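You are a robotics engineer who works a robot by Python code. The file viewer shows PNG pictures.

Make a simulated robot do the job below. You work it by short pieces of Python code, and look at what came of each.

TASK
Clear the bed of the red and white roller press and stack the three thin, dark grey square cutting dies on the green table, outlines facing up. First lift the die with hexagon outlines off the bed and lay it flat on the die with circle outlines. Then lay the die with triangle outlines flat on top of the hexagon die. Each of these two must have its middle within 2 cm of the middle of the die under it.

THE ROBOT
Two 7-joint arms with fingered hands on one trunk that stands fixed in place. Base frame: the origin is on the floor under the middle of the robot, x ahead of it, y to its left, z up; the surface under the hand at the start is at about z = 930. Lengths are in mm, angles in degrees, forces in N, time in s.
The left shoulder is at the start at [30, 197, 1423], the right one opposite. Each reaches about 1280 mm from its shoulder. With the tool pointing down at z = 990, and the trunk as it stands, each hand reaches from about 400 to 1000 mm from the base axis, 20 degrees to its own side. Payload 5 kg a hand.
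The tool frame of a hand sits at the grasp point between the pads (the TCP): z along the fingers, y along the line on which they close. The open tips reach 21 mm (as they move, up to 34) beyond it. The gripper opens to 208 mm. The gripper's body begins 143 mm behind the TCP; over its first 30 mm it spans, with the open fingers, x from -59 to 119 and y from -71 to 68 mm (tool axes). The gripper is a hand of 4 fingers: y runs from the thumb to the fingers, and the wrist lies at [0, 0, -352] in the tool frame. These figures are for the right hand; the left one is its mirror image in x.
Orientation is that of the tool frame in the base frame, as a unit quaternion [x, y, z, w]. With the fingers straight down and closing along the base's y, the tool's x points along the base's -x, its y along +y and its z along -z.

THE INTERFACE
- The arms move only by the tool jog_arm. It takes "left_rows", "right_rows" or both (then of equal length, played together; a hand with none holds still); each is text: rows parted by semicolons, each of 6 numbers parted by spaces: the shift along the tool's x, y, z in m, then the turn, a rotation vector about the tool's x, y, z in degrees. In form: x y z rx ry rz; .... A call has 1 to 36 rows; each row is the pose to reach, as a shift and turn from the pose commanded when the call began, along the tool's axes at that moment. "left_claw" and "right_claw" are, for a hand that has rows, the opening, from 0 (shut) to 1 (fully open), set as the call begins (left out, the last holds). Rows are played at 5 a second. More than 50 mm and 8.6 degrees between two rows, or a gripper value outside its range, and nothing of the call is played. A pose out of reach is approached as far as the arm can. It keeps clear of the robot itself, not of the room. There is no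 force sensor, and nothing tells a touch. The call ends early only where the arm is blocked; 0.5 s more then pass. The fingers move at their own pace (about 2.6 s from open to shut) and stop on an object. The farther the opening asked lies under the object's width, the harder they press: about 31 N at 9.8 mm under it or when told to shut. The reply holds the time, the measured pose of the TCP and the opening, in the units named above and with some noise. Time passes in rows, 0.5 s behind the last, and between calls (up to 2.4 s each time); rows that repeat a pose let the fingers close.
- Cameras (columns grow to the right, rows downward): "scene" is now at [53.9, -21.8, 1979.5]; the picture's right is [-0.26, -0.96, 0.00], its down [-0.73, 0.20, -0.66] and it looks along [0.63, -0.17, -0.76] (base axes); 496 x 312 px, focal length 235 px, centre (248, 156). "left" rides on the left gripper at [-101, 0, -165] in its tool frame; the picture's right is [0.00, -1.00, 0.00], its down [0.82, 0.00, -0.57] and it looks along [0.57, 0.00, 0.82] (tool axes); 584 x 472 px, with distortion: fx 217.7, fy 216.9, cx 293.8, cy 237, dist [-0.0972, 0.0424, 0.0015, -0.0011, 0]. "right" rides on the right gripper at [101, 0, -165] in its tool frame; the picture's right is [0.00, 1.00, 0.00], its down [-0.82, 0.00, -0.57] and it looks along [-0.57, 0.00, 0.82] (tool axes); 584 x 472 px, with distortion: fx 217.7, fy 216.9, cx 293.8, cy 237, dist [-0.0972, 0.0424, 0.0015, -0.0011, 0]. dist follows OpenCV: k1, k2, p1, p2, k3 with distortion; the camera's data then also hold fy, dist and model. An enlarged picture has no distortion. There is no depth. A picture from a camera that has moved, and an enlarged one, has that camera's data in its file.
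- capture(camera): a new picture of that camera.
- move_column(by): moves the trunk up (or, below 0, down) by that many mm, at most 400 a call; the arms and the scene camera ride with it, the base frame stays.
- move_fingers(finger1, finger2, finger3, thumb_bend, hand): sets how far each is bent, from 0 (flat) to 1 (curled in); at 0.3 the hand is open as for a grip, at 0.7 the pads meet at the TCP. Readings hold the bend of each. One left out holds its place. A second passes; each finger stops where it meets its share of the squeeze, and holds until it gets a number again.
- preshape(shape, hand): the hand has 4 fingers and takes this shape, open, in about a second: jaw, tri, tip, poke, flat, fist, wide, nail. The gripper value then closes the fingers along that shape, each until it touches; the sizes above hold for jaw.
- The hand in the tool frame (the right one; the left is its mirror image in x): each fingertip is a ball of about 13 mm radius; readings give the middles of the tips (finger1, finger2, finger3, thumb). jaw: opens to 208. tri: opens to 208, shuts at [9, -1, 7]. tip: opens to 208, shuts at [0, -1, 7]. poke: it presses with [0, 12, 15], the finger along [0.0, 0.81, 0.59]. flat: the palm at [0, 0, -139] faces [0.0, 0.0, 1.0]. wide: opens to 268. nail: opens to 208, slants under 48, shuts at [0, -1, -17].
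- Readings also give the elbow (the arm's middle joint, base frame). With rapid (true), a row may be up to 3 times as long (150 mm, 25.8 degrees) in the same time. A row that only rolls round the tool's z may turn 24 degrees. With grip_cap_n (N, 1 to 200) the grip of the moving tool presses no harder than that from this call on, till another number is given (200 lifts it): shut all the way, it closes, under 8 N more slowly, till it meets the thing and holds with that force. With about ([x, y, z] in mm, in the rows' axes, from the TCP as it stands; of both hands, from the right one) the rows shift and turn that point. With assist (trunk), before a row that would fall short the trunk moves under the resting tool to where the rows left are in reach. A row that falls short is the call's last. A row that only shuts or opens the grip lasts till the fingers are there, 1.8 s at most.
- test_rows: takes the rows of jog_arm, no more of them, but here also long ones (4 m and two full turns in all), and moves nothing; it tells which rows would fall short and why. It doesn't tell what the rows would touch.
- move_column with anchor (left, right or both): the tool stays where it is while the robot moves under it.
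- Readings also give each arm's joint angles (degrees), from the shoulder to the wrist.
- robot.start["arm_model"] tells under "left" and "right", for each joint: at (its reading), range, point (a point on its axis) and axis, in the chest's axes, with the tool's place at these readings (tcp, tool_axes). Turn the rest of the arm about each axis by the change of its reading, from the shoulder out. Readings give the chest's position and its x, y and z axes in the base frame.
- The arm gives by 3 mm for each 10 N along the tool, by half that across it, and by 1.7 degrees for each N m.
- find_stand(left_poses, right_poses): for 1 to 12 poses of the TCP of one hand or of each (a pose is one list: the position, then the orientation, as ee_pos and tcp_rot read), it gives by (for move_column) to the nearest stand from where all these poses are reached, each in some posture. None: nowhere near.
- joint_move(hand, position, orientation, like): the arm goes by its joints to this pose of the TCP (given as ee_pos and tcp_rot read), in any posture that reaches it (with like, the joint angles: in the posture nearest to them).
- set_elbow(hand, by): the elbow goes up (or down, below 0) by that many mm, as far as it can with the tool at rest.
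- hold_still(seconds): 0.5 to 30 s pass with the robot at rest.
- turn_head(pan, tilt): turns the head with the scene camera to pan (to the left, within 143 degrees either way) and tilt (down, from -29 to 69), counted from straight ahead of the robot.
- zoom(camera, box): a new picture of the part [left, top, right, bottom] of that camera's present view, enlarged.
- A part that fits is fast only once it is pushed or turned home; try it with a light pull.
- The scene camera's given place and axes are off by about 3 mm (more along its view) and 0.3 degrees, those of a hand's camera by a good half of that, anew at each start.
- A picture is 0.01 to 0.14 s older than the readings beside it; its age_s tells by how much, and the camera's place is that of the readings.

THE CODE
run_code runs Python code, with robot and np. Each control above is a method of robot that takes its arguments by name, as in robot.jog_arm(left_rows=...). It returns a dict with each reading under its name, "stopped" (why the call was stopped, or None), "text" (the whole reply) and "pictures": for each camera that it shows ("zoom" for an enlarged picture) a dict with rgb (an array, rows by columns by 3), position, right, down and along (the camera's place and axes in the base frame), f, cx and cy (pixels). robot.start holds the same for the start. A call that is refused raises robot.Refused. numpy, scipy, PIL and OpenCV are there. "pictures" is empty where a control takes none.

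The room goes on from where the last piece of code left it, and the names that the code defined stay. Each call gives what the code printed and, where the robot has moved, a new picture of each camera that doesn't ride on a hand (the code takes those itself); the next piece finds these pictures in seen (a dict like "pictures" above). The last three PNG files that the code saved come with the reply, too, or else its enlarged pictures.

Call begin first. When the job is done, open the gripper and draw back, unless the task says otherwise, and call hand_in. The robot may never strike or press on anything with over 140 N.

Request:
begin()

```text
The code runs in /workdir/runs/start0.
time: 0.0
left_ee_pos: [720.5, 215.7, 1164.6]
left_tcp_rot: [0.0, 1.0, -0.001, -0.001]
left_finger_gap: 207.8
left_shape: jaw
left_bend: [0.3, 0.3, 0.3, 0.3]
left_fingertips: [[-37.3, 116.8, 8.6], [0.3, 117.3, 7.6], [36.6, 117.3, 8.5], [0.3, -119.9, 5.8]]
left_joint angles: [-8.1, 37.4, -9.6, 93.7, -18.5, 50.8, 102.4]
left_elbow: [352.9, 281.8, 1769.7]
right_ee_pos: [666.5, -382.5, 1181.8]
right_tcp_rot: [0.001, 1.0, -0.001, -0.001]
right_finger_gap: 208.0
right_shape: jaw
right_bend: [0.3, 0.3, 0.3, 0.3]
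right_fingertips: [[37.2, 116.1, 9.0], [-0.2, 115.6, 9.6], [-36.8, 115.6, 8.4], [0.1, -118.4, 6.1]]
right_joint angles: [14.0, 28.2, 2.7, 98.4, -26.8, 52.2, -85.4]
right_elbow: [287.6, -394.4, 1778.5]
trunk travel left (down, up): [-275.0, 215.0]
chest position: [7.1, -0.7, 1420.9]
chest axes: [[1.0, 0.0, -0.0042], [0.0, 1.0, 0.0006], [0.0042, -0.0006, 1.0]]
head pan, tilt: [-15.4, 48.8]
at 0 s; pictures: scene
```

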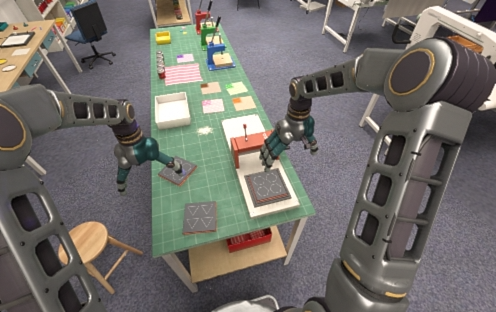

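```python
from PIL import Image
import json
print({k:v for k,v in robot.start.items() if k not in ('pictures','text')})
p=robot.start['pictures']['scene']
print({k:v for k,v in p.items() if k!='rgb'})
r=robot.zoom(camera='scene',box=[140,110,320,260])
print(r['text'])
z=r['pictures']['zoom']; print({k:v for k,v in z.items() if k!='rgb'}, z['rgb'].shape)
Image.fromarray(z['rgb']).save('a.png')
for c in ['left','right']:
    r=robot.capture(camera=c)
    z=r['pictures'][c]; print({k:v for k,v in z.items() if k!='rgb'}, z['rgb'].shape)
    Image.fromarray(z['rgb']).save(c+'.png')
```

```text
{'stopped': None, 'time': 0.0, 'left_ee_pos': [720.5, 215.7, 1164.6], 'left_tcp_rot': [0.0, 1.0, -0.001, -0.001], 'left_finger_gap': 207.8, 'left_shape': 'jaw', 'left_bend': [0.3, 0.3, 0.3, 0.3], 'left_fingertips': [[-37.3, 116.8, 8.6], [0.3, 117.3, 7.6], [36.6, 117.3, 8.5], [0.3, -119.9, 5.8]], 'left_joint angles': [-8.1, 37.4, -9.6, 93.7, -18.5, 50.8, 102.4], 'left_elbow': [352.9, 281.8, 1769.7], 'right_ee_pos': [666.5, -382.5, 1181.8], 'right_tcp_rot': [0.001, 1.0, -0.001, -0.001], 'right_finger_gap': 208.0, 'right_shape': 'jaw', 'right_bend': [0.3, 0.3, 0.3, 0.3], 'right_fingertips': [[37.2, 116.1, 9.0], [-0.2, 115.6, 9.6], [-36.8, 115.6, 8.4], [0.1, -118.4, 6.1]], 'right_joint angles': [14.0, 28.2, 2.7, 98.4, -26.8, 52.2, -85.4], 'right_elbow': [287.6, -394.4, 1778.5], 'trunk travel left (down, up)': [-275.0, 215.0], 'chest position': [7.1, -0.7, 1420.9], 'chest axes': [[1.0, 0.0, -0.0042], [0.0, 1.0, 0.0006], [0.0042, -0.0006, 1.0]], 'head pan, tilt': [-15.4, 48.8], 'arm_model': {'left': {'at': [-8.1, 37.41, -9.58, 93.69, -18.52, 50.76, 102.4], 'range': [[-129.0, 129.0], [-84.0, 118.0], [-147.0, 147.0], [2.0, 147.0], [-164.0, 164.0], [-115.0, 115.0], [-172.0, 172.0]], 'point': [[24.7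, 136.5, -165.5], [24.0, 197.7, 1.7], [109.9, 225.3, 113.4], [344.7, 283.1, 349.0], [480.2, 267.3, 292.2], [708.8, 217.3, 104.0], [709.3, 217.2, 34.0]], 'axis': [[-0.0039, 0.3434, 0.9392], [0.1423, 0.9298, -0.3394], [-0.5982, -0.1924, -0.7779], [0.0091, 0.9691, -0.2467], [-0.7611, 0.1667, 0.6269], [0.2146, 0.9767, 0.0009], [-0.0074, 0.0007, 1.0]], 'slides': [False, False, False, False, False, False, False], 'tcp': [711.4, 217.0, -248.2], 'tool_axes': [[-1.0, 0.0, -0.0074], [0.0, 1.0, -0.0007], [0.0074, -0.0007, -1.0]]}, 'right': {'at': [13.99, 28.19, 2.68, 98.36, -26.75, 52.22, -85.37], 'range': [[-129.0, 129.0], [-84.0, 118.0], [-147.0, 147.0], [2.0, 147.0], [-164.0, 164.0], [-115.0, 115.0], [-172.0, 172.0]], 'point': [[24.7, -135.1, -165.3], [24.0, -196.1, 1.9], [89.3, -254.8, 115.5], [279.1, -391.6, 358.9], [415.9, -400.0, 303.8], [653.8, -380.9, 121.6], [654.4, -380.9, 51.6]], 'axis': [[0.004, 0.3424, -0.9396], [0.2403, 0.9117, 0.3332], [0.455, -0.409, 0.791], [0.2, 0.9125, 0.3569], [0.7924, 0.0637, -0.6068], [-0.0809, 0.9967, -0.001], [0.0074, -0.0004, -1.0]], 'slides': [False, False, False, False, False, False, False], 'tcp': [656.4, -381.0, -230.6], 'tool_axes': [[-1.0, -0.0002, -0.0074], [-0.0002, 1.0, -0.0004], [0.0074, -0.0004, -1.0]]}}}
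{'position': array([  53.9,  -21.8, 1979.5]), 'right': array([-2.649e-01, -9.643e-01,  6.000e-04]), 'down': array([-0.7282,  0.1996, -0.6556]), 'along': array([ 0.6321, -0.1741, -0.7551]), 'f': 234.6, 'cx': 248.0, 'cy': 156.0, 'age_s': 0.031}
2.08 times; it has an f, cx and cy of its own
{'position': array([  53.9,  -21.8, 1979.5]), 'right': array([-2.649e-01, -9.643e-01,  6.000e-04]), 'down': array([-0.7282,  0.1996, -0.6556]), 'along': array([ 0.6321, -0.1741, -0.7551]), 'f': 487.9, 'cx': 285.4, 'cy': 95.7, 'age_s': 0.031} (312, 496, 3)
{'position': array([ 825.1,  216.8, 1330.4]), 'right': array([ 6.2e-03, -1.0e+00, -5.0e-04]), 'down': array([-0.8201, -0.0054,  0.572 ]), 'along': array([-0.572 , -0.0031, -0.8202]), 'f': 217.7, 'cx': 293.8, 'cy': 237.0, 'fy': 216.9, 'dist': array([-0.0972,  0.0424,  0.0015, -0.0011,  0.    ]), 'model': 'radial', 'age_s': 0.02} (472, 584, 3)
{'position': array([ 566. , -380.7, 1349.4]), 'right': array([4.6e-03, 1.0e+00, 7.0e-04]), 'down': array([ 0.8202, -0.0041,  0.572 ]), 'along': array([ 0.572 , -0.002 , -0.8202]), 'f': 217.7, 'cx': 293.8, 'cy': 237.0, 'fy': 216.9, 'dist': array([-0.0972,  0.0424,  0.0015, -0.0011,  0.    ]), 'model': 'radial', 'age_s': 0.021} (472, 584, 3)
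at 0 s; pictures: a.png, left.png, right.png
```

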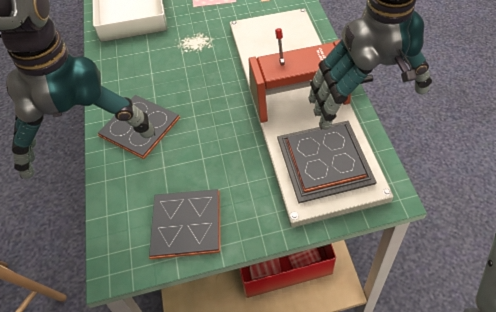

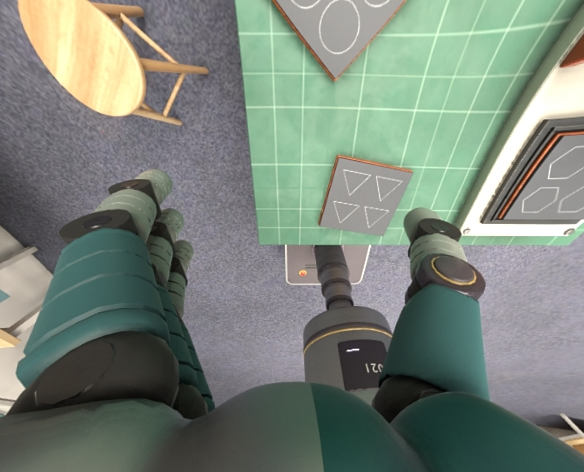

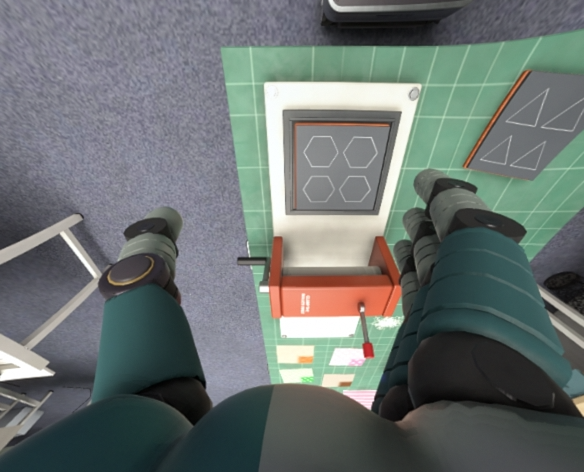

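```python
import cv2
from scipy.spatial.transform import Rotation as R
def Z(cam,box,name,scale=2):
    r=robot.zoom(camera=cam,box=box)
    z=r['pictures']['zoom']
    im=Image.fromarray(z['rgb']); im=im.resize((im.width*scale,im.height*scale),Image.LANCZOS); im.save(name)
    z=dict(z); z['scale']=scale
    print(name,{k:v for k,v in z.items() if k!='rgb'}, z['rgb'].shape)
    return z
z1=Z('right',[265,80,425,230],'a.png')
z2=Z('scene',[230,160,312,222],'b.png')
z3=Z('scene',[150,150,240,240],'c.png')
```

```text
a.png {'position': array([ 566. , -380.7, 1349.4]), 'right': array([4.6e-03, 1.0e+00, 7.0e-04]), 'down': array([ 0.8202, -0.0041,  0.572 ]), 'along': array([ 0.572 , -0.002 , -0.8202]), 'f': 643.3, 'cx': 129.9, 'cy': 495.5, 'age_s': 0.021, 'scale': 2} (475, 584, 3)
b.png {'position': array([  53.9,  -21.8, 1979.5]), 'right': array([-2.649e-01, -9.643e-01,  6.000e-04]), 'down': array([-0.7282,  0.1996, -0.6556]), 'along': array([ 0.6321, -0.1741, -0.7551]), 'f': 1180.4, 'cx': 132.3, 'cy': -20.1, 'age_s': 0.031, 'scale': 2} (312, 496, 3)
c.png {'position': array([  53.9,  -21.8, 1979.5]), 'right': array([-2.649e-01, -9.643e-01,  6.000e-04]), 'down': array([-0.7282,  0.1996, -0.6556]), 'along': array([ 0.6321, -0.1741, -0.7551]), 'f': 813.2, 'cx': 431.7, 'cy': 20.8, 'age_s': 0.031, 'scale': 2} (312, 496, 3)
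at 0 s; pictures: a.png, b.png, c.png
```

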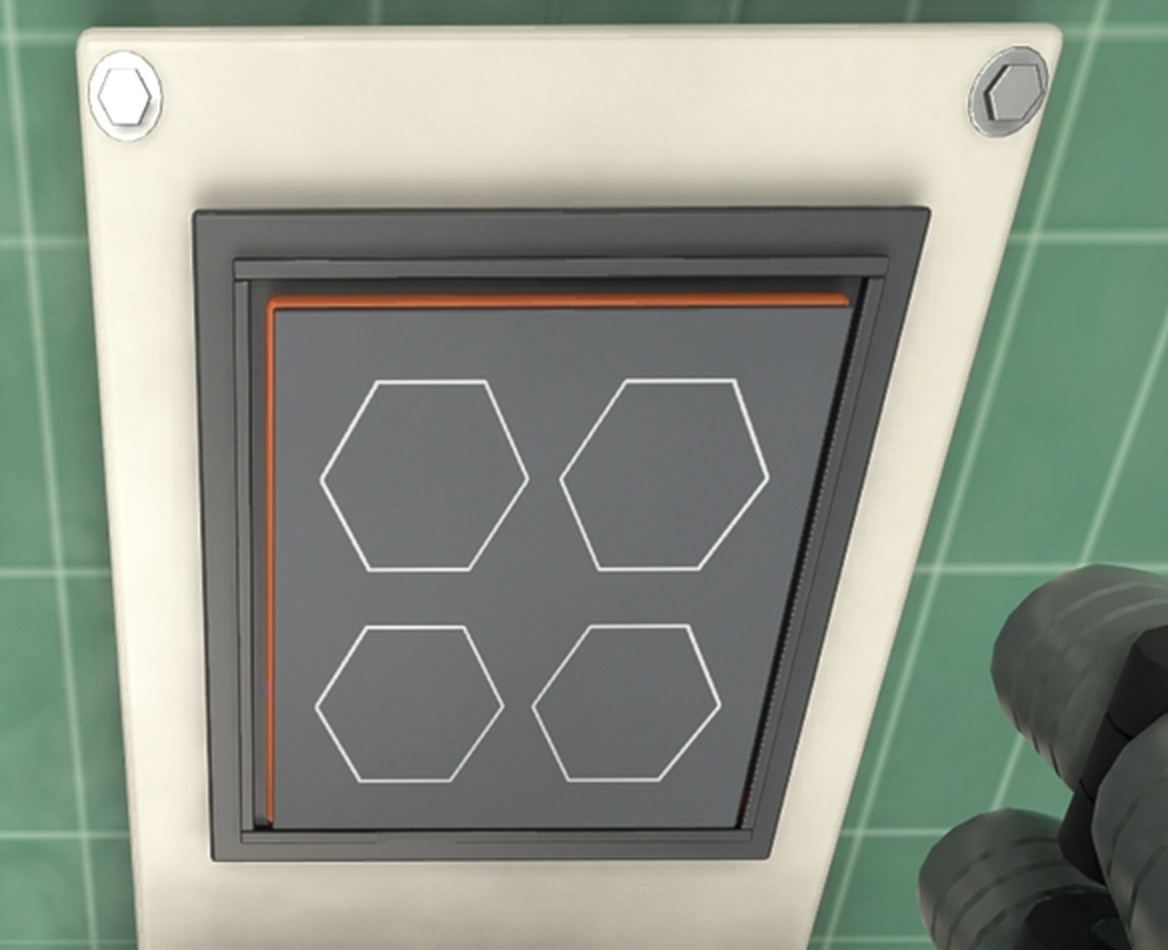

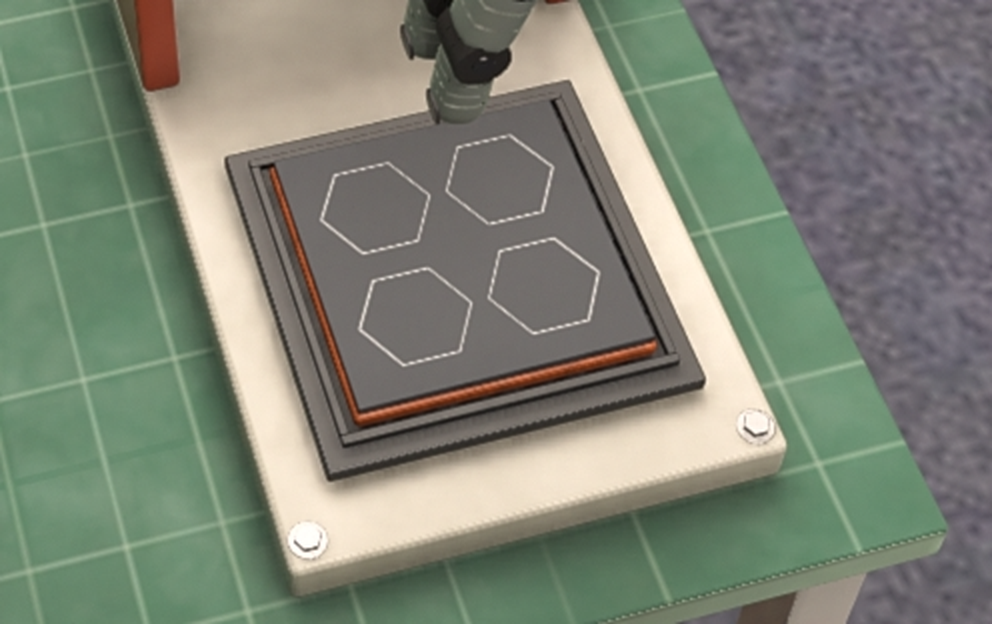

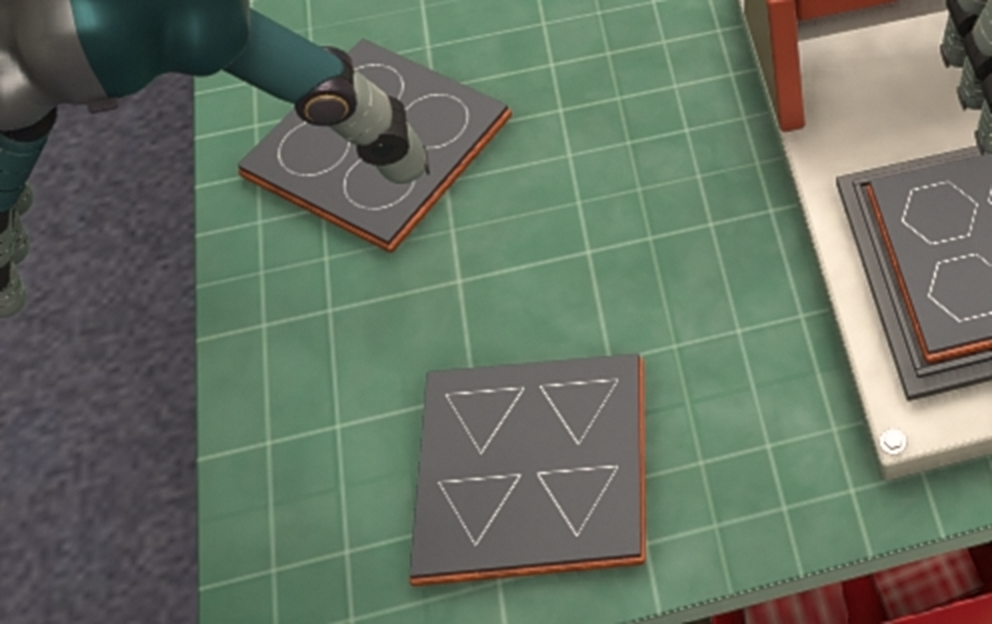

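```python
def ray(z,u,v):
    s=z.get('scale',1)
    u=(u+0.5)/s-0.5; v=(v+0.5)/s-0.5
    if 'dist' in z:
        K=np.array([[z['f'],0,z['cx']],[0,z['fy'],z['cy']],[0,0,1]])
        x,y=cv2.undistortPointsIter(np.array([[[u,v]]],float),K,np.array(z['dist']),None,None,(cv2.TERM_CRITERIA_COUNT|cv2.TERM_CRITERIA_EPS,100,1e-9))[0,0]
    else:
        x=(u-z['cx'])/z['f']; y=(v-z['cy'])/z['f']
    d=x*np.array(z['right'])+y*np.array(z['down'])+np.array(z['along'])
    return np.array(z['position'],float),d/np.linalg.norm(d)
def onz(z,u,v,h):
    o,d=ray(z,u,v); return o+d*(h-o[2])/d[2]
def tri(*obs):
    A=np.zeros((3,3));b=np.zeros(3);rs=[]
    for z,u,v in obs:
        o,d=ray(z,u,v);M=np.eye(3)-np.outer(d,d);A+=M;b+=M@o;rs.append((o,M))
    p=np.linalg.solve(A,b)
    return p.round(1),[round(float(np.linalg.norm(M@(p-o))),1) for o,M in rs]
def proj(z,p):
    d=np.array(p,float)-z['position']; x=d@z['right']/(d@z['along']); y=d@z['down']/(d@z['along'])
    s=z.get('scale',1)
    if 'dist' in z:
        K=np.array([[z['f'],0,z['cx']],[0,z['fy'],z['cy']],[0,0,1]])
        q=cv2.projectPoints(np.array([[x,y,1.]]),np.zeros(3),np.zeros(3),K,np.array(z['dist']))[0][0,0]
    else: q=np.array([x*z['f']+z['cx'],y*z['f']+z['cy']])
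    return (q+0.5)*s-0.5
np.set_printoptions(suppress=True,precision=3,linewidth=160)
# hex die top corners
print('die near-right',tri((z1,275,309),(z2,656,338)))
print('die near-left',tri((z1,851,306),(z2,358,411)))
print('die far-right',tri((z1,273,828),(z2,551,100)))
print('die far-left',tri((z1,738,828),(z2,274,163)))
print('plate nr',tri((z1,194,211),(z2,705,380)))
print('plate nl',tri((z1,930,208),(z2,329,474)))
print('plate fr',tri((z1,212,860),(z2,569,81)))
print('plate fl',tri((z1,769,858),(z2,225,157)))
print('rim nr',tri((z1,234,262),(z2,677,353)))
print('rim nl',tri((z1,888,259),(z2,343,436)))
print('bolt r',tri((z1,124,96),(z2,756,424)))
print('bolt l',tri((z1,1016,92),(z2,307,538)))
print('hex v',tri((z1,321,480),(z2,599,271)),tri((z1,768,477),(z2,359,329)))
z4=Z('left',[300,140,440,250],'a.png')
z5=Z('left',[260,0,420,100],'b.png')
z6=Z('right',[450,50,584,200],'c.png')
```

```text
die near-right (array([ 612.3, -377.6,  963.2]), [1.2, 1.2])
die near-left (array([ 612.8, -222.7,  961.4]), [0.6, 0.6])
die far-right (array([ 765.3, -377.5,  967. ]), [1.0, 1.0])
die far-left (array([ 766.3, -222.3,  965.5]), [1.5, 1.5])
plate nr (array([ 591.4, -398.7,  946.6]), [0.4, 0.4])
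plate nl (array([ 591.2, -201.7,  946.9]), [0.8, 0.8])
plate fr (array([ 788.9, -398.8,  946.9]), [0.6, 0.6])
plate fl (array([ 788.1, -201.4,  948.4]), [0.7, 0.7])
rim nr (array([ 602.7, -387.3,  958.8]), [0.4, 0.4])
rim nl (array([ 603.1, -213. ,  956.6]), [0.4, 0.4])
bolt r (array([ 565.9, -416.8,  937.5]), [0.6, 0.6])
bolt l (array([ 565.7, -183.2,  938.3]), [1.0, 1.0])
hex v (array([ 655.7, -364. ,  965.4]), [0.7, 0.7]) (array([ 655.8, -236.2,  964.2]), [0.6, 0.6])
a.png {'position': array([ 825.1,  216.8, 1330.4]), 'right': array([ 0.006, -1.   , -0.001]), 'down': array([-0.82 , -0.005,  0.572]), 'along': array([-0.572, -0.003, -0.82 ]), 'f': 858.9, 'cx': -24.6, 'cy': 413.8, 'age_s': 0.02, 'scale': 2} (475, 584, 3)
b.png {'position': array([ 825.1,  216.8, 1330.4]), 'right': array([ 0.006, -1.   , -0.001]), 'down': array([-0.82 , -0.005,  0.572]), 'along': array([-0.572, -0.003, -0.82 ]), 'f': 747.7, 'cx': 121.8, 'cy': 902.1, 'age_s': 0.02, 'scale': 2} (475, 584, 3)
c.png {'position': array([ 566. , -380.7, 1349.4]), 'right': array([0.005, 1.   , 0.001]), 'down': array([ 0.82 , -0.004,  0.572]), 'along': array([ 0.572, -0.002, -0.82 ]), 'f': 644.4, 'cx': -372.2, 'cy': 590.4, 'age_s': 0.021, 'scale': 2} (475, 584, 3)
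at 0 s; pictures: a.png, b.png, c.png
```

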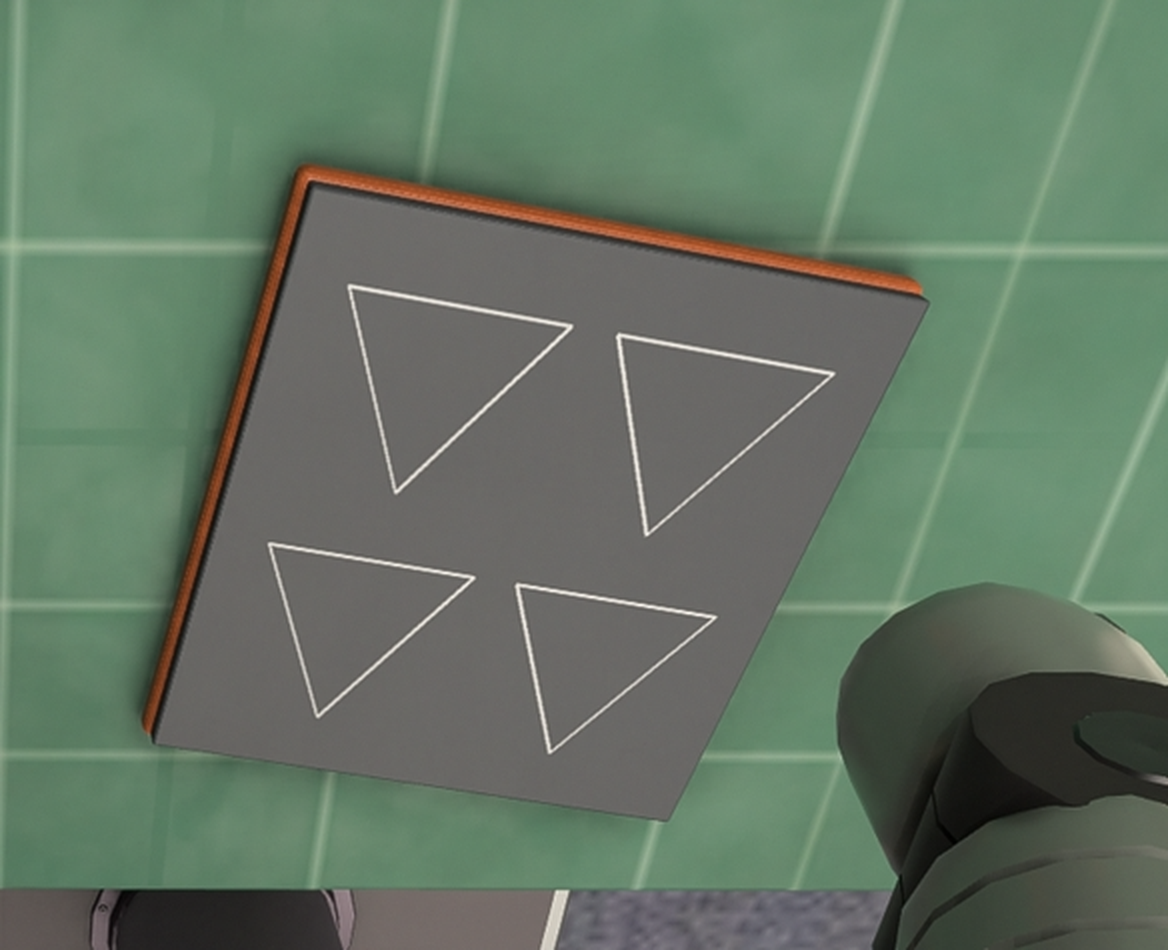

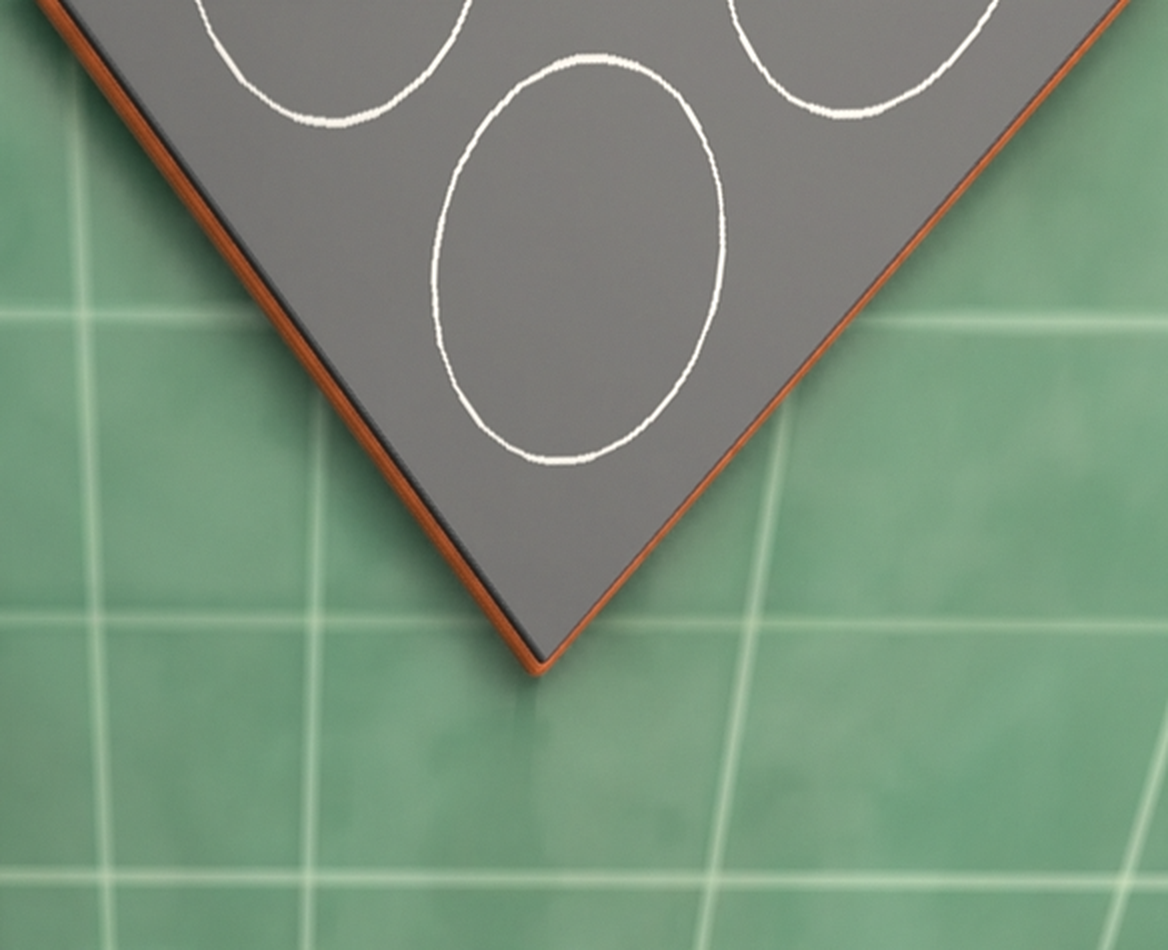

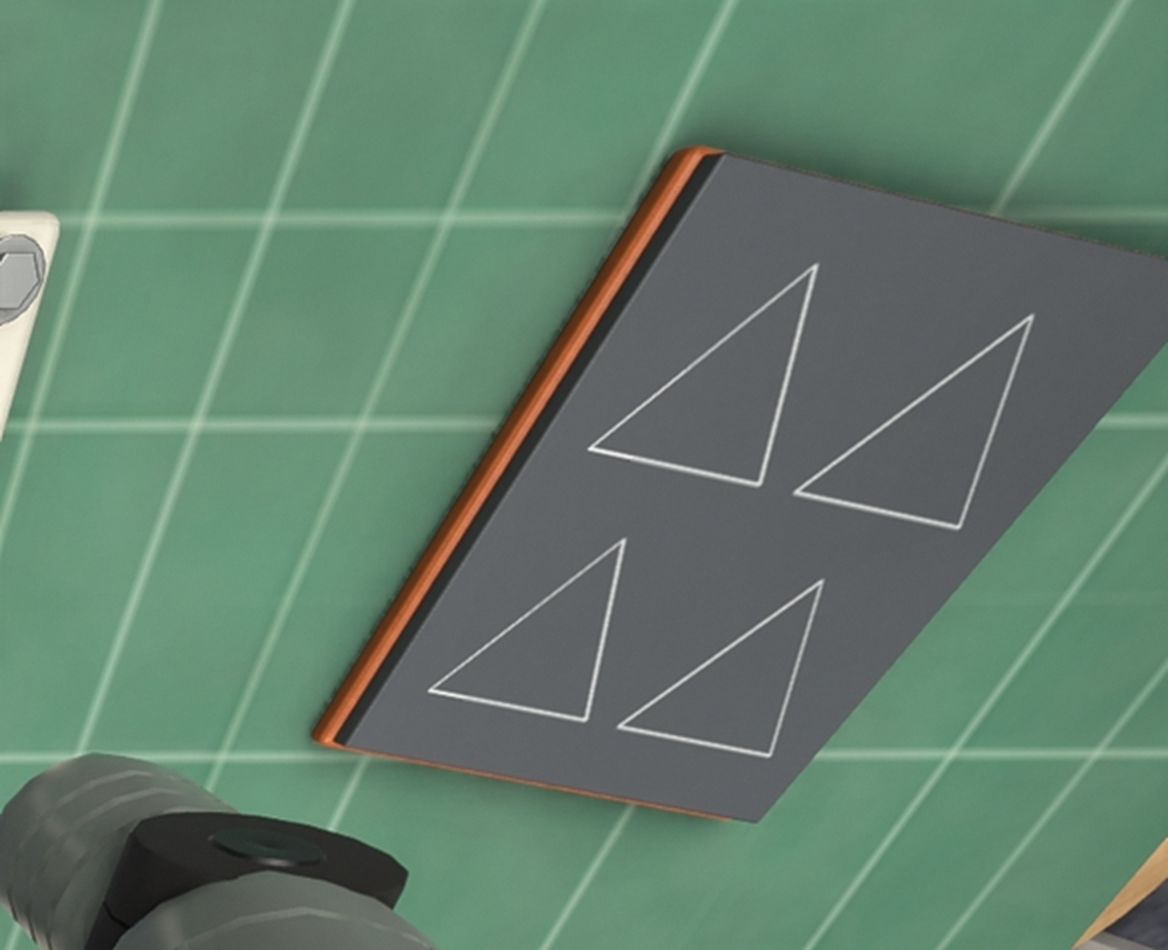

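```python
print('tri far-left',tri((z4,313,187),(z3,427,371),(z6,757,822)))
print('tri far-right',tri((z4,929,301),(z3,638,355),(z6,346,745)))
print('tri near-right',tri((z4,668,821),(z3,640,555),(z6,724,155)))
print('tri near-left',tri((z4,157,743),(z3,411,575)))
print('v',tri((z4,396,492),(z3,482,453),(z6,823,580)))
print('v',tri((z4,647,535),(z3,579,444),(z6,624,539)))
print('v',tri((z4,318,716),(z3,476,544),(z6,1032,316)))
print('v',tri((z4,551,752),(z3,577,535),(z6,817,265)))
print('v hands only',tri((z4,551,752),(z6,817,265)),tri((z4,396,492),(z6,823,580)))
print('circ near',tri((z5,545,657),(z3,388,242)))
for h in [905,910,915]:
    print(h,[onz(z3,*p,h).round(1) for p in [(388,242),(238,168),(363,39),(509,106)]])
# grid
for h in [895,900,905]:
    print(h,[onz(z5,*p,h).round(1) for p in [(84,315),(95,617),(316,620),(752,623),(105,877),(308,878),(711,881)]])
    print(h,[onz(z3,*p,h).round(1) for p in [(263,230),(266,331),(268,435),(337,316),(460,292),(591,265),(342,420)]])
    print(h,[onz(z6,*p,h).round(1) for p in [(93,218),(268,218),(443,217),(197,425),(362,424)]])
```

```text
tri far-left (array([719.3, 130.5, 917.9]), [1.8, 2.5, 1.1])
tri far-right (array([692.8, -21.7, 916.4]), [1.2, 2.4, 1.7])
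tri near-right (array([539.8,   4.2, 916.7]), [1.2, 2.3, 1.7])
tri near-left (array([566. , 155.2, 915.3]), [1.7, 1.7])
v (array([643. ,  99.5, 918. ]), [1.9, 2.9, 1.7])
v (array([631.5,  31.9, 917.8]), [1.7, 2.7, 1.5])
v (array([575.9, 111.1, 918.3]), [1.8, 2.7, 1.4])
v (array([564.1,  43.5, 918.1]), [1.6, 2.5, 1.5])
v hands only (array([564.5,  45.3, 918.1]), [0.5, 0.5]) (array([643.6, 101.6, 918.3]), [0.3, 0.3])
circ near (array([845.2, 148.9, 911.8]), [1.5, 1.5])
905 [array([851.1, 148.7, 905. ]), array([957.2, 261.4, 905. ]), array([1072.9,  152.8,  905. ]), array([963.7,  39. , 905. ])]
910 [array([847.3, 147.9, 910. ]), array([953. , 260.1, 910. ]), array([1068.1,  152. ,  910. ]), array([959.5,  38.7, 910. ])]
915 [array([843.6, 147.1, 915. ]), array([948.8, 258.8, 915. ]), array([1063.4,  151.1,  915. ]), array([955.3,  38.4, 915. ])]
895 [array([901.6, 251.1, 895. ]), array([852. , 251.3, 895. ]), array([851.8, 200.8, 895. ]), array([851.8, 101. , 895. ]), array([801.5, 251.4, 895. ]), array([801.6, 201.1, 895. ]), array([801.5, 101.1, 895. ])]
895 [array([896.7, 246. , 895. ]), array([800.5, 246.7, 895. ]), array([710.6, 248.1, 895. ]), array([799.6, 193.6, 895. ]), array([796.3,  99.9, 895. ]), array([794.1,  -2.5, 895. ]), array([708.6, 195.3, 895. ])]
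895 [array([ 552.1, -143.7,  895. ]), array([552.4, -94.3, 895. ]), array([552.4, -44.9, 895. ]), array([603. , -93.4, 895. ]), array([603. , -43.2, 895. ])]
900 [array([900.8, 250.7, 900. ]), array([851.7, 250.9, 900. ]), array([851.5, 200.9, 900. ]), array([851.5, 102.3, 900. ]), array([801.7, 251. , 900. ]), array([801.8, 201.2, 900. ]), array([801.8, 102.4, 900. ])]
900 [array([892.8, 244.8, 900. ]), array([797. , 245.5, 900. ]), array([707.5, 246.9, 900. ]), array([796.2, 192.6, 900. ]), array([792.9,  99.3, 900. ]), array([790.7,  -2.6, 900. ]), array([705.6, 194.3, 900. ])]
900 [array([ 552.3, -146.3,  900. ]), array([552.5, -97.4, 900. ]), array([552.5, -48.6, 900. ]), array([602.6, -96.6, 900. ]), array([602.6, -46.9, 900. ])]
905 [array([899.9, 250.3, 905. ]), array([851.4, 250.5, 905. ]), array([851.2, 201.1, 905. ]), array([851.2, 103.6, 905. ]), array([802. , 250.6, 905. ]), array([802.1, 201.4, 905. ]), array([802.1, 103.7, 905. ])]
905 [array([888.9, 243.6, 905. ]), array([793.6, 244.2, 905. ]), array([704.5, 245.7, 905. ]), array([792.8, 191.6, 905. ]), array([789.5,  98.8, 905. ]), array([787.2,  -2.7, 905. ]), array([702.5, 193.3, 905. ])]
905 [array([ 552.4, -149. ,  905. ]), array([ 552.7, -100.6,  905. ]), array([552.7, -52.3, 905. ]), array([602.2, -99.7, 905. ]), array([602.1, -50.6, 905. ])]
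at 0 s; pictures: none, as the robot has not moved
```

```python
z7=Z('left',[470,160,570,240],'a.png')
z8=Z('right',[275,100,335,150],'b.png')
z9=Z('scene',[245,185,295,215],'c.png')
```

```text
a.png {'position': array([ 825.1,  216.8, 1330.4]), 'right': array([ 0.006, -1.   , -0.001]), 'down': array([-0.82 , -0.005,  0.572]), 'along': array([-0.572, -0.003, -0.82 ]), 'f': 1211.0, 'cx': -1027.9, 'cy': 458.5, 'age_s': 0.02, 'scale': 2} (475, 584, 3)
b.png {'position': array([ 566. , -380.7, 1349.4]), 'right': array([0.005, 1.   , 0.001]), 'down': array([ 0.82 , -0.004,  0.572]), 'along': array([ 0.572, -0.002, -0.82 ]), 'f': 1900.5, 'cx': 189.2, 'cy': 1250.3, 'age_s': 0.021, 'scale': 2} (475, 584, 3)
c.png {'position': array([  53.9,  -21.8, 1979.5]), 'right': array([-0.265, -0.964,  0.001]), 'down': array([-0.728,  0.2  , -0.656]), 'along': array([ 0.632, -0.174, -0.755]), 'f': 2326.9, 'cx': 29.8, 'cy': -280.5, 'age_s': 0.031, 'scale': 2} (312, 496, 3)
at 0 s; pictures: a.png, b.png, c.png
```

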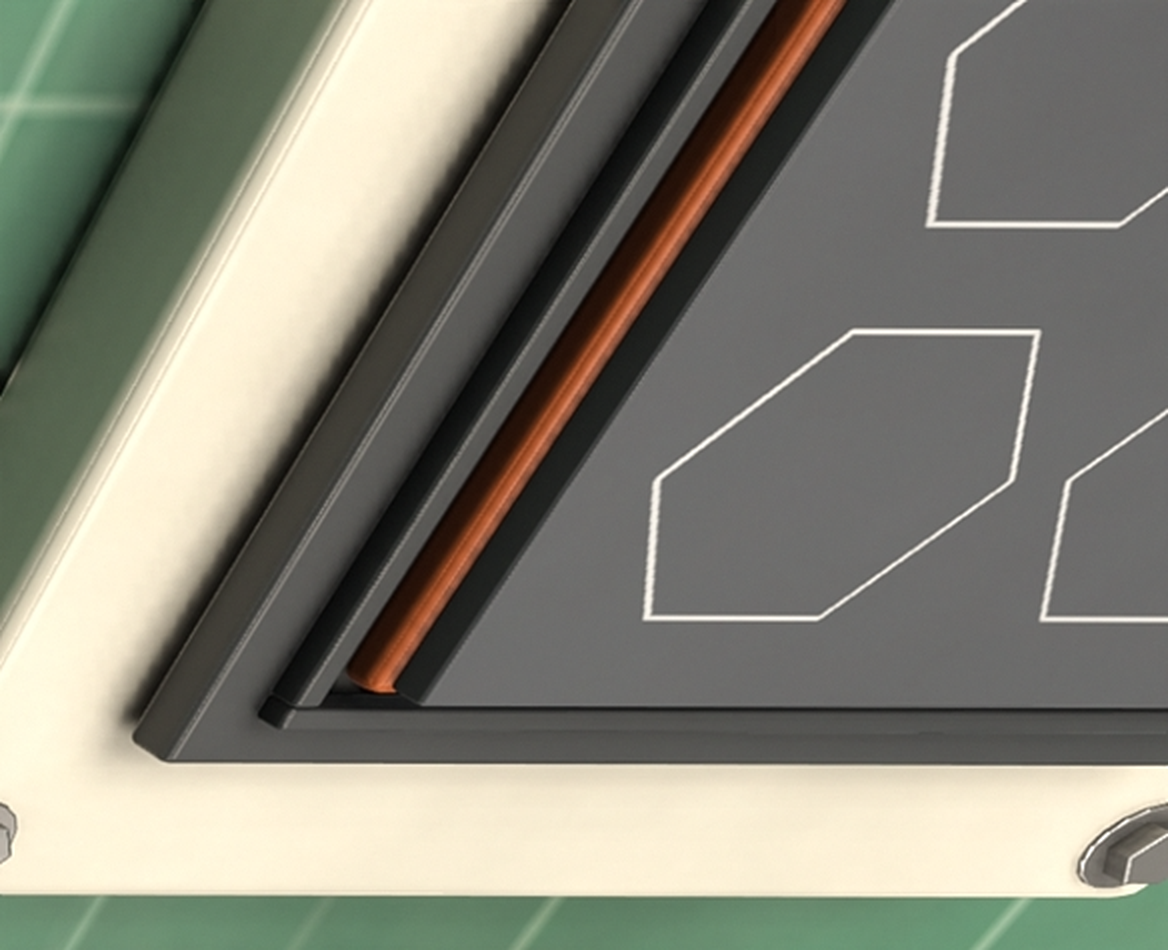

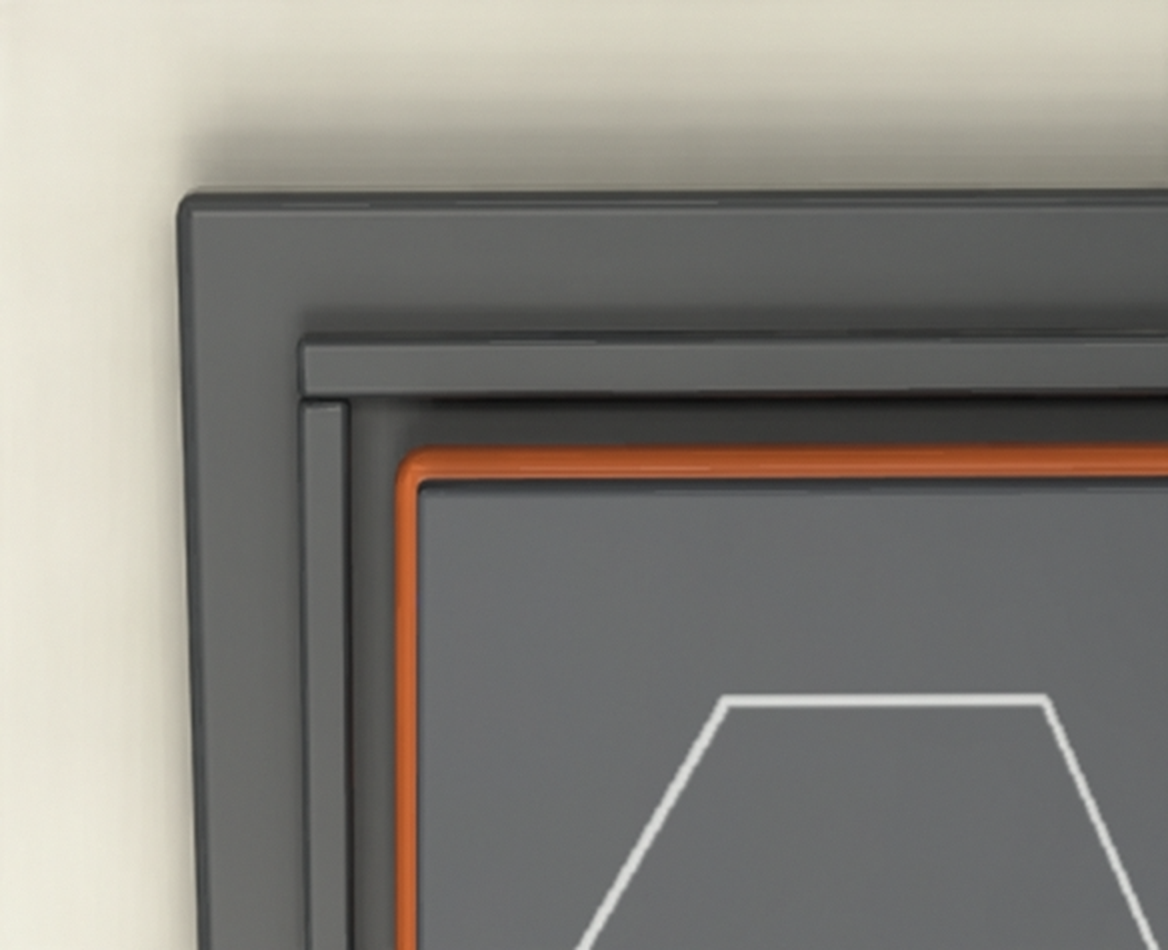

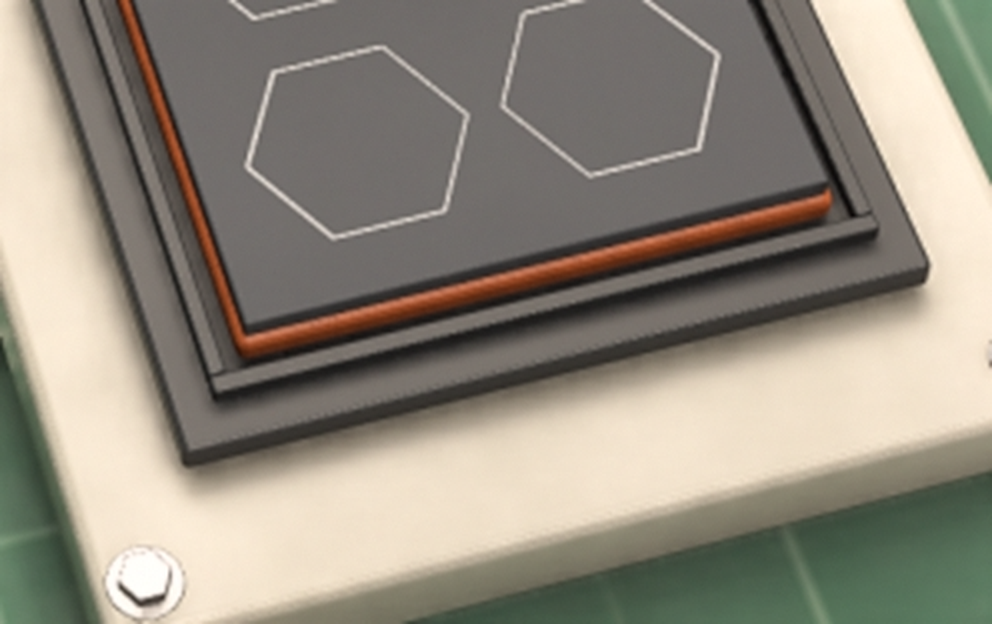

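```python
print('die top nl',tri((z7,424,704),(z1,851,308)))
print('rim top outer nl',tri((z7,281,727),(z1,888,260)))
print('plate top nl',tri((z7,168,759),(z1,930,210)))
print('hex v',tri((z7,647,618),(z1,735,380)),tri((z7,821,618),(z1,626,380)))
def ony(z,u,v,y):
    o,d=ray(z,u,v); return (o+d*(y-o[1])/d[1]).round(1)
def onx(z,u,v,x):
    o,d=ray(z,u,v); return (o+d*(x-o[0])/d[0]).round(1)
a=tri((z7,424,704),(z1,851,308))[0]; print('dark bottom',ony(z7,396,688,a[1]))
b=tri((z7,281,727),(z1,888,260))[0]; print('rim bottom',ony(z7,259,714,b[1]))
c=tri((z7,168,759),(z1,930,210))[0]; print('plate bottom',ony(z7,133,738,c[1]))
for nm,u,v,h in [('plate',185,205,948),('rim outer',302,342,953),('rim inner',348,398,953),('orange',398,448,955),('die',420,490,965)]:
    print(nm,onz(z8,u,v,h).round(1))
```

```text
die top nl (array([ 614.3, -221.1,  958.6]), [0.2, 0.2])
rim top outer nl (array([ 603.8, -209.8,  948.6]), [0.1, 0.1])
plate top nl (array([ 592.9, -199.3,  942.5]), [0.4, 0.4])
hex v (array([ 631.9, -248.9,  959.1]), [0.1, 0.1]) (array([ 631.8, -279.1,  958.8]), [0.2, 0.2])
dark bottom [ 614.5 -221.1  952.8]
rim bottom [ 603.8 -209.8  943.6]
plate bottom [ 592.9 -199.3  934.1]
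plate [ 592.3 -398.1  948. ]
rim outer [ 602.7 -387.6  953. ]
rim inner [ 607.2 -383.4  953. ]
orange [ 611.1 -378.9  955. ]
die [ 613.3 -376.9  965. ]
at 0 s; pictures: none, as the robot has not moved
```

```python
def Qyaw(yaw):
    return (R.from_euler('z',yaw,degrees=True)*R.from_quat([0,1,0,0]))
def pose(p,yaw): return list(map(float,p))+list(map(float,Qyaw(yaw).as_quat()))
for nm,ps in [('pick0',[pose([690,-300,980],0)]),('pick180',[pose([690,-300,980],180)]),
              ('place-43',[pose([953,149,955],-43)]),('place-133',[pose([953,149,955],-133)]),('place137',[pose([953,149,955],137)]),
              ('place-133 near',[pose([940,135,955],-133)]),('place high',[pose([953,149,1010],-133)])]:
    try:
        r=robot.find_stand(left_poses=ps); print(nm,r['text'])
    except Exception as e: print(nm,'ERR',e)
r=robot.find_stand(right_poses=[pose([953,149,955],47)]); print('right',r['text'])
z10=Z('right',[225,215,415,375],'a.png')
z11=Z('scene',[210,110,300,175],'b.png')
z12=Z('left',[380,190,500,300],'c.png')
```

```text
pick0 by: -200.0
pick180 by: -200.0
place-43 by: None
place-133 by: None
place137 by: None
place-133 near by: None
place high by: None
right by: None
a.png {'position': array([ 566. , -380.7, 1349.4]), 'right': array([0.005, 1.   , 0.001]), 'down': array([ 0.82 , -0.004,  0.572]), 'along': array([ 0.572, -0.002, -0.82 ]), 'f': 614.2, 'cx': 212.4, 'cy': 64.5, 'age_s': 0.021, 'scale': 2} (475, 584, 3)
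b.png {'position': array([  53.9,  -21.8, 1979.5]), 'right': array([-0.265, -0.964,  0.001]), 'down': array([-0.728,  0.2  , -0.656]), 'along': array([ 0.632, -0.174, -0.755]), 'f': 1125.9, 'cx': 214.4, 'cy': 220.8, 'age_s': 0.031, 'scale': 2} (312, 496, 3)
c.png {'position': array([ 825.1,  216.8, 1330.4]), 'right': array([ 0.006, -1.   , -0.001]), 'down': array([-0.82 , -0.005,  0.572]), 'along': array([-0.572, -0.003, -0.82 ]), 'f': 882.6, 'cx': -330.0, 'cy': 204.6, 'age_s': 0.02, 'scale': 2} (475, 584, 3)
at 0 s; pictures: scene, a.png, b.png, c.png
```

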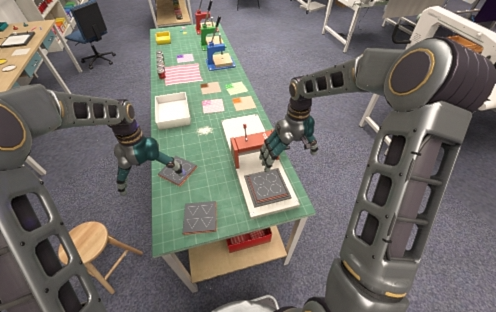

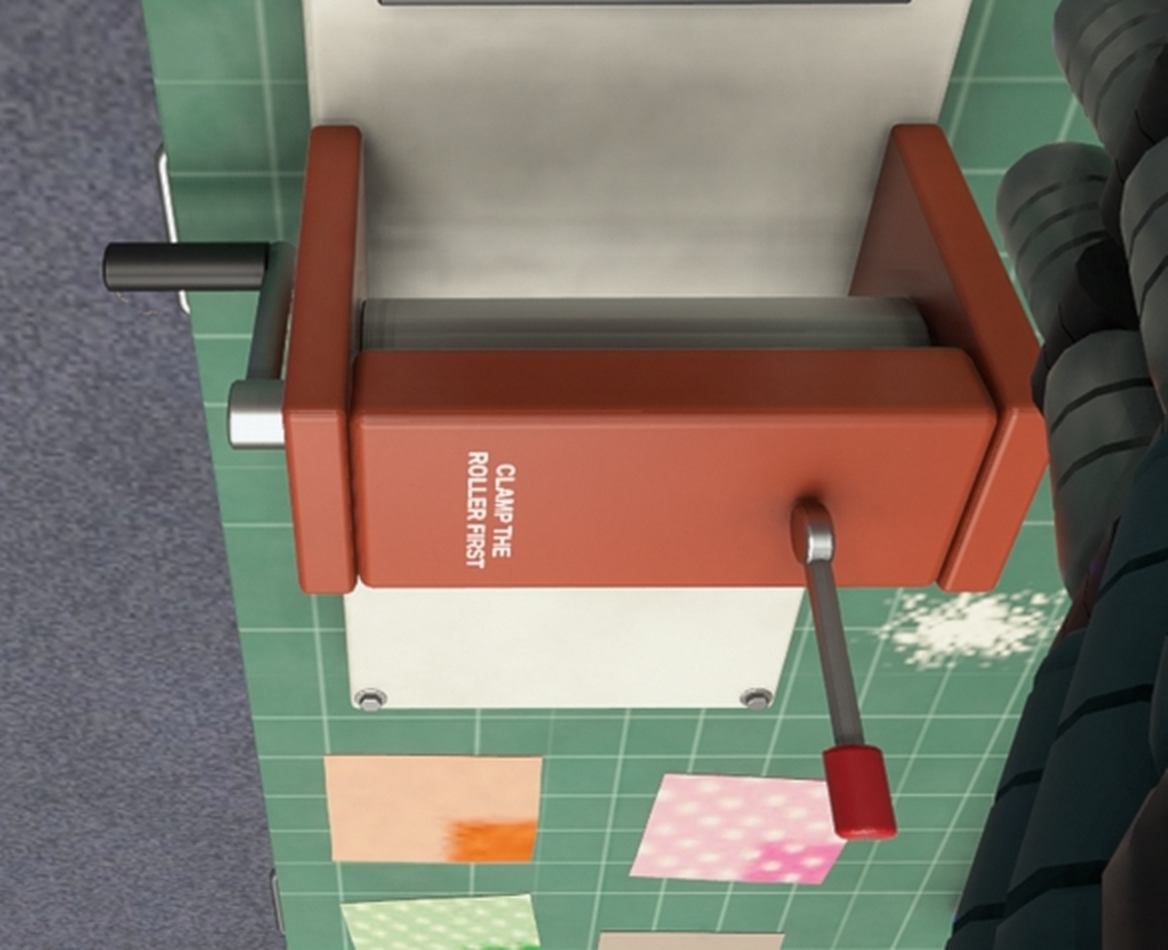

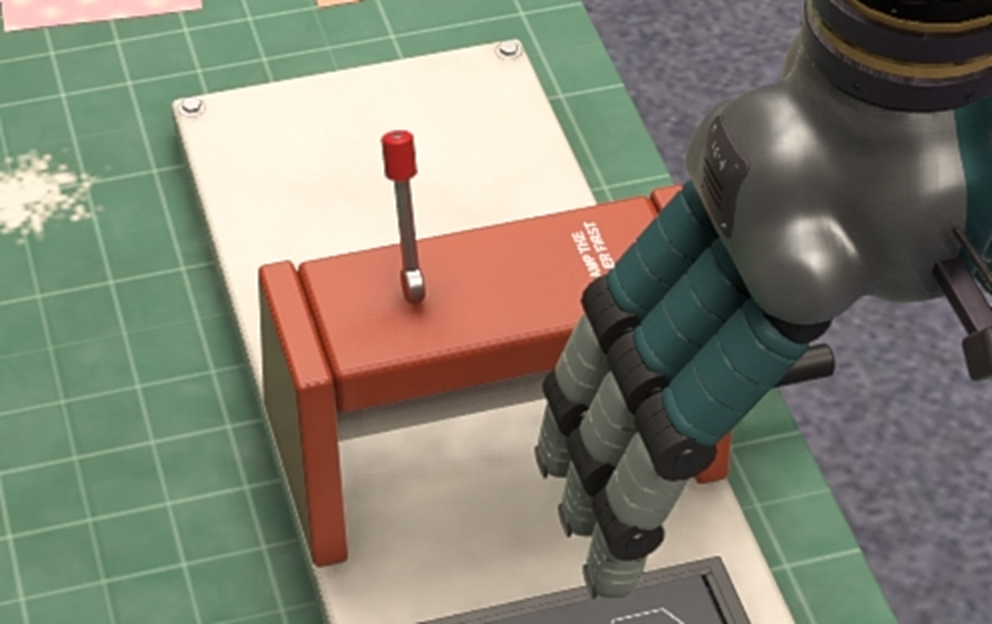

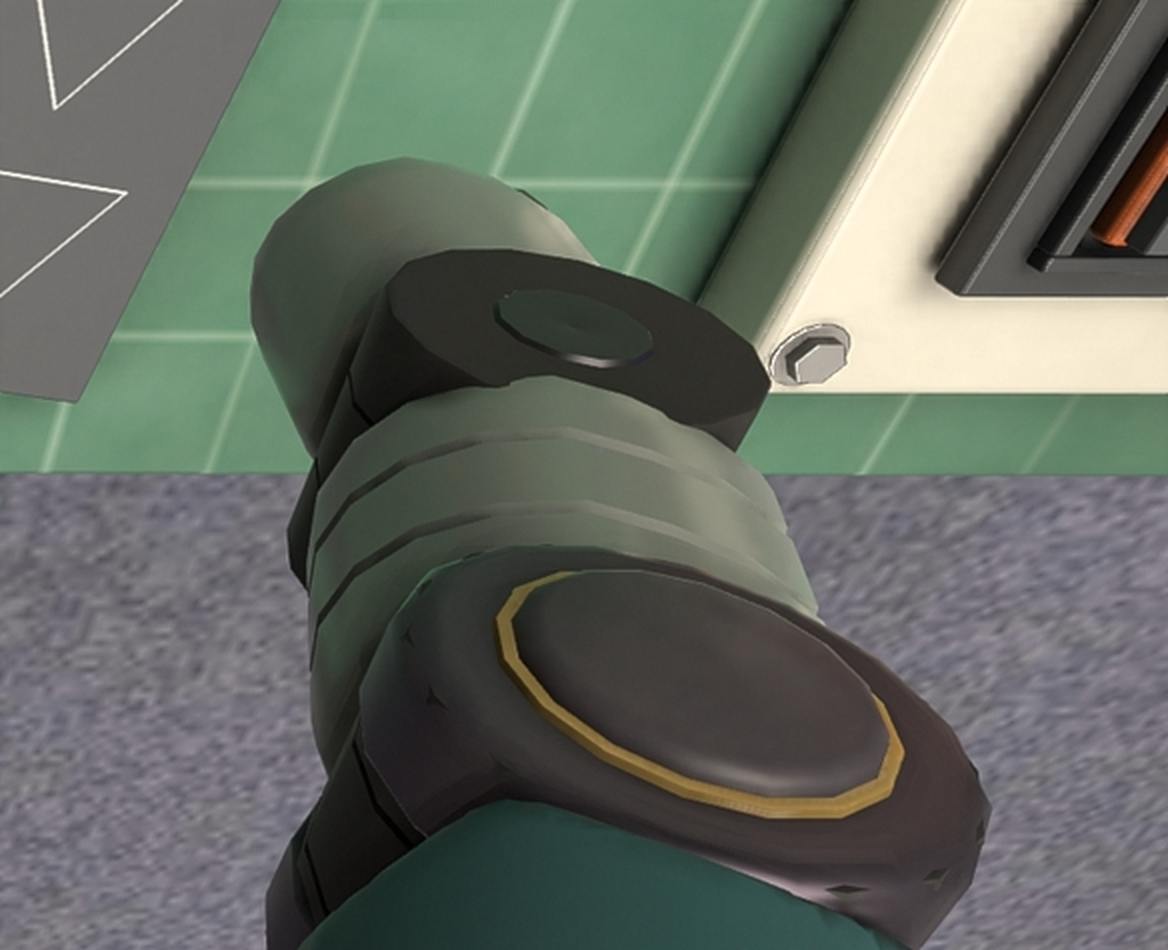

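```python
AM=robot.start['arm_model']
def fk(hand,q,chest=None,axes=None):
    m=AM[hand]; Rr=np.eye(3); t=np.zeros(3); pts=[]
    for i in range(7):
        a=np.array(m['axis'][i]);a/=np.linalg.norm(a);p=np.array(m['point'][i])
        pts.append(Rr@p+t)
        Ri=R.from_rotvec(a*np.radians(q[i]-m['at'][i])).as_matrix()
        t=Rr@(p-Ri@p)+t; Rr=Rr@Ri
    P=Rr@np.array(m['tcp'])+t; M=Rr@np.array(m['tool_axes']).T
    if chest is None: chest=np.array(robot.start['chest position']); axes=np.array(robot.start['chest axes'])
    A=np.array(axes).T
    return A@P+chest, A@M, [A@p+chest for p in pts]
q0=np.array(robot.start['left_joint angles'])
print(fk('left',q0)[0])
for e in [2,10,20,30,40,60]:
    q=q0.copy(); q[3]=e; P,M,pts=fk('left',q); print(e,np.linalg.norm(pts[5]-pts[1]))
print('press',tri((z10,940,126),(z11,314,565)),tri((z10,1003,412),(z11,331,378)),tri((z10,995,590),(z11,260,268)),tri((z10,866,832),(z11,397,135)))
for x in [800,840,860,880,900,920]:
    r=robot.find_stand(left_poses=[pose([x,149,955],-133)]); print(x,r['text'])
def tilted(p,yaw,tilt,az=0):
    # lean the fingers toward azimuth az
    ax=np.array([np.sin(np.radians(az)),-np.cos(np.radians(az)),0])
    return list(map(float,p))+list(map(float,(R.from_rotvec(ax*np.radians(tilt))*Qyaw(yaw)).as_quat()))
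for t in [5,10,15,20,30]:
    r=robot.find_stand(left_poses=[tilted([953,149,955],-133,t)]); print('tilt',t,r['text'])
```

```text
[ 717.11   216.667 1169.849]
2 921.4769111513178
10 924.1242379749674
20 921.1126556613472
30 911.102027608779
40 894.1689132405153
60 840.105449020107
press (array([ 852.3, -171.7,  937.6]), [0.2, 0.2]) (array([ 874. , -191.8, 1071. ]), [0.4, 0.4]) (array([ 964.2, -172.4, 1075.1]), [0.7, 0.7]) (array([ 950. , -250.3, 1168. ]), [0.1, 0.1])
800 by: -100.0
840 by: -100.0
860 by: -100.0
880 by: 0.0
900 by: -100.0
920 by: None
tilt 5 by: None
tilt 10 by: -100.0
tilt 15 by: -100.0
tilt 20 by: -100.0
tilt 30 by: -100.0
at 0 s; pictures: scene
```

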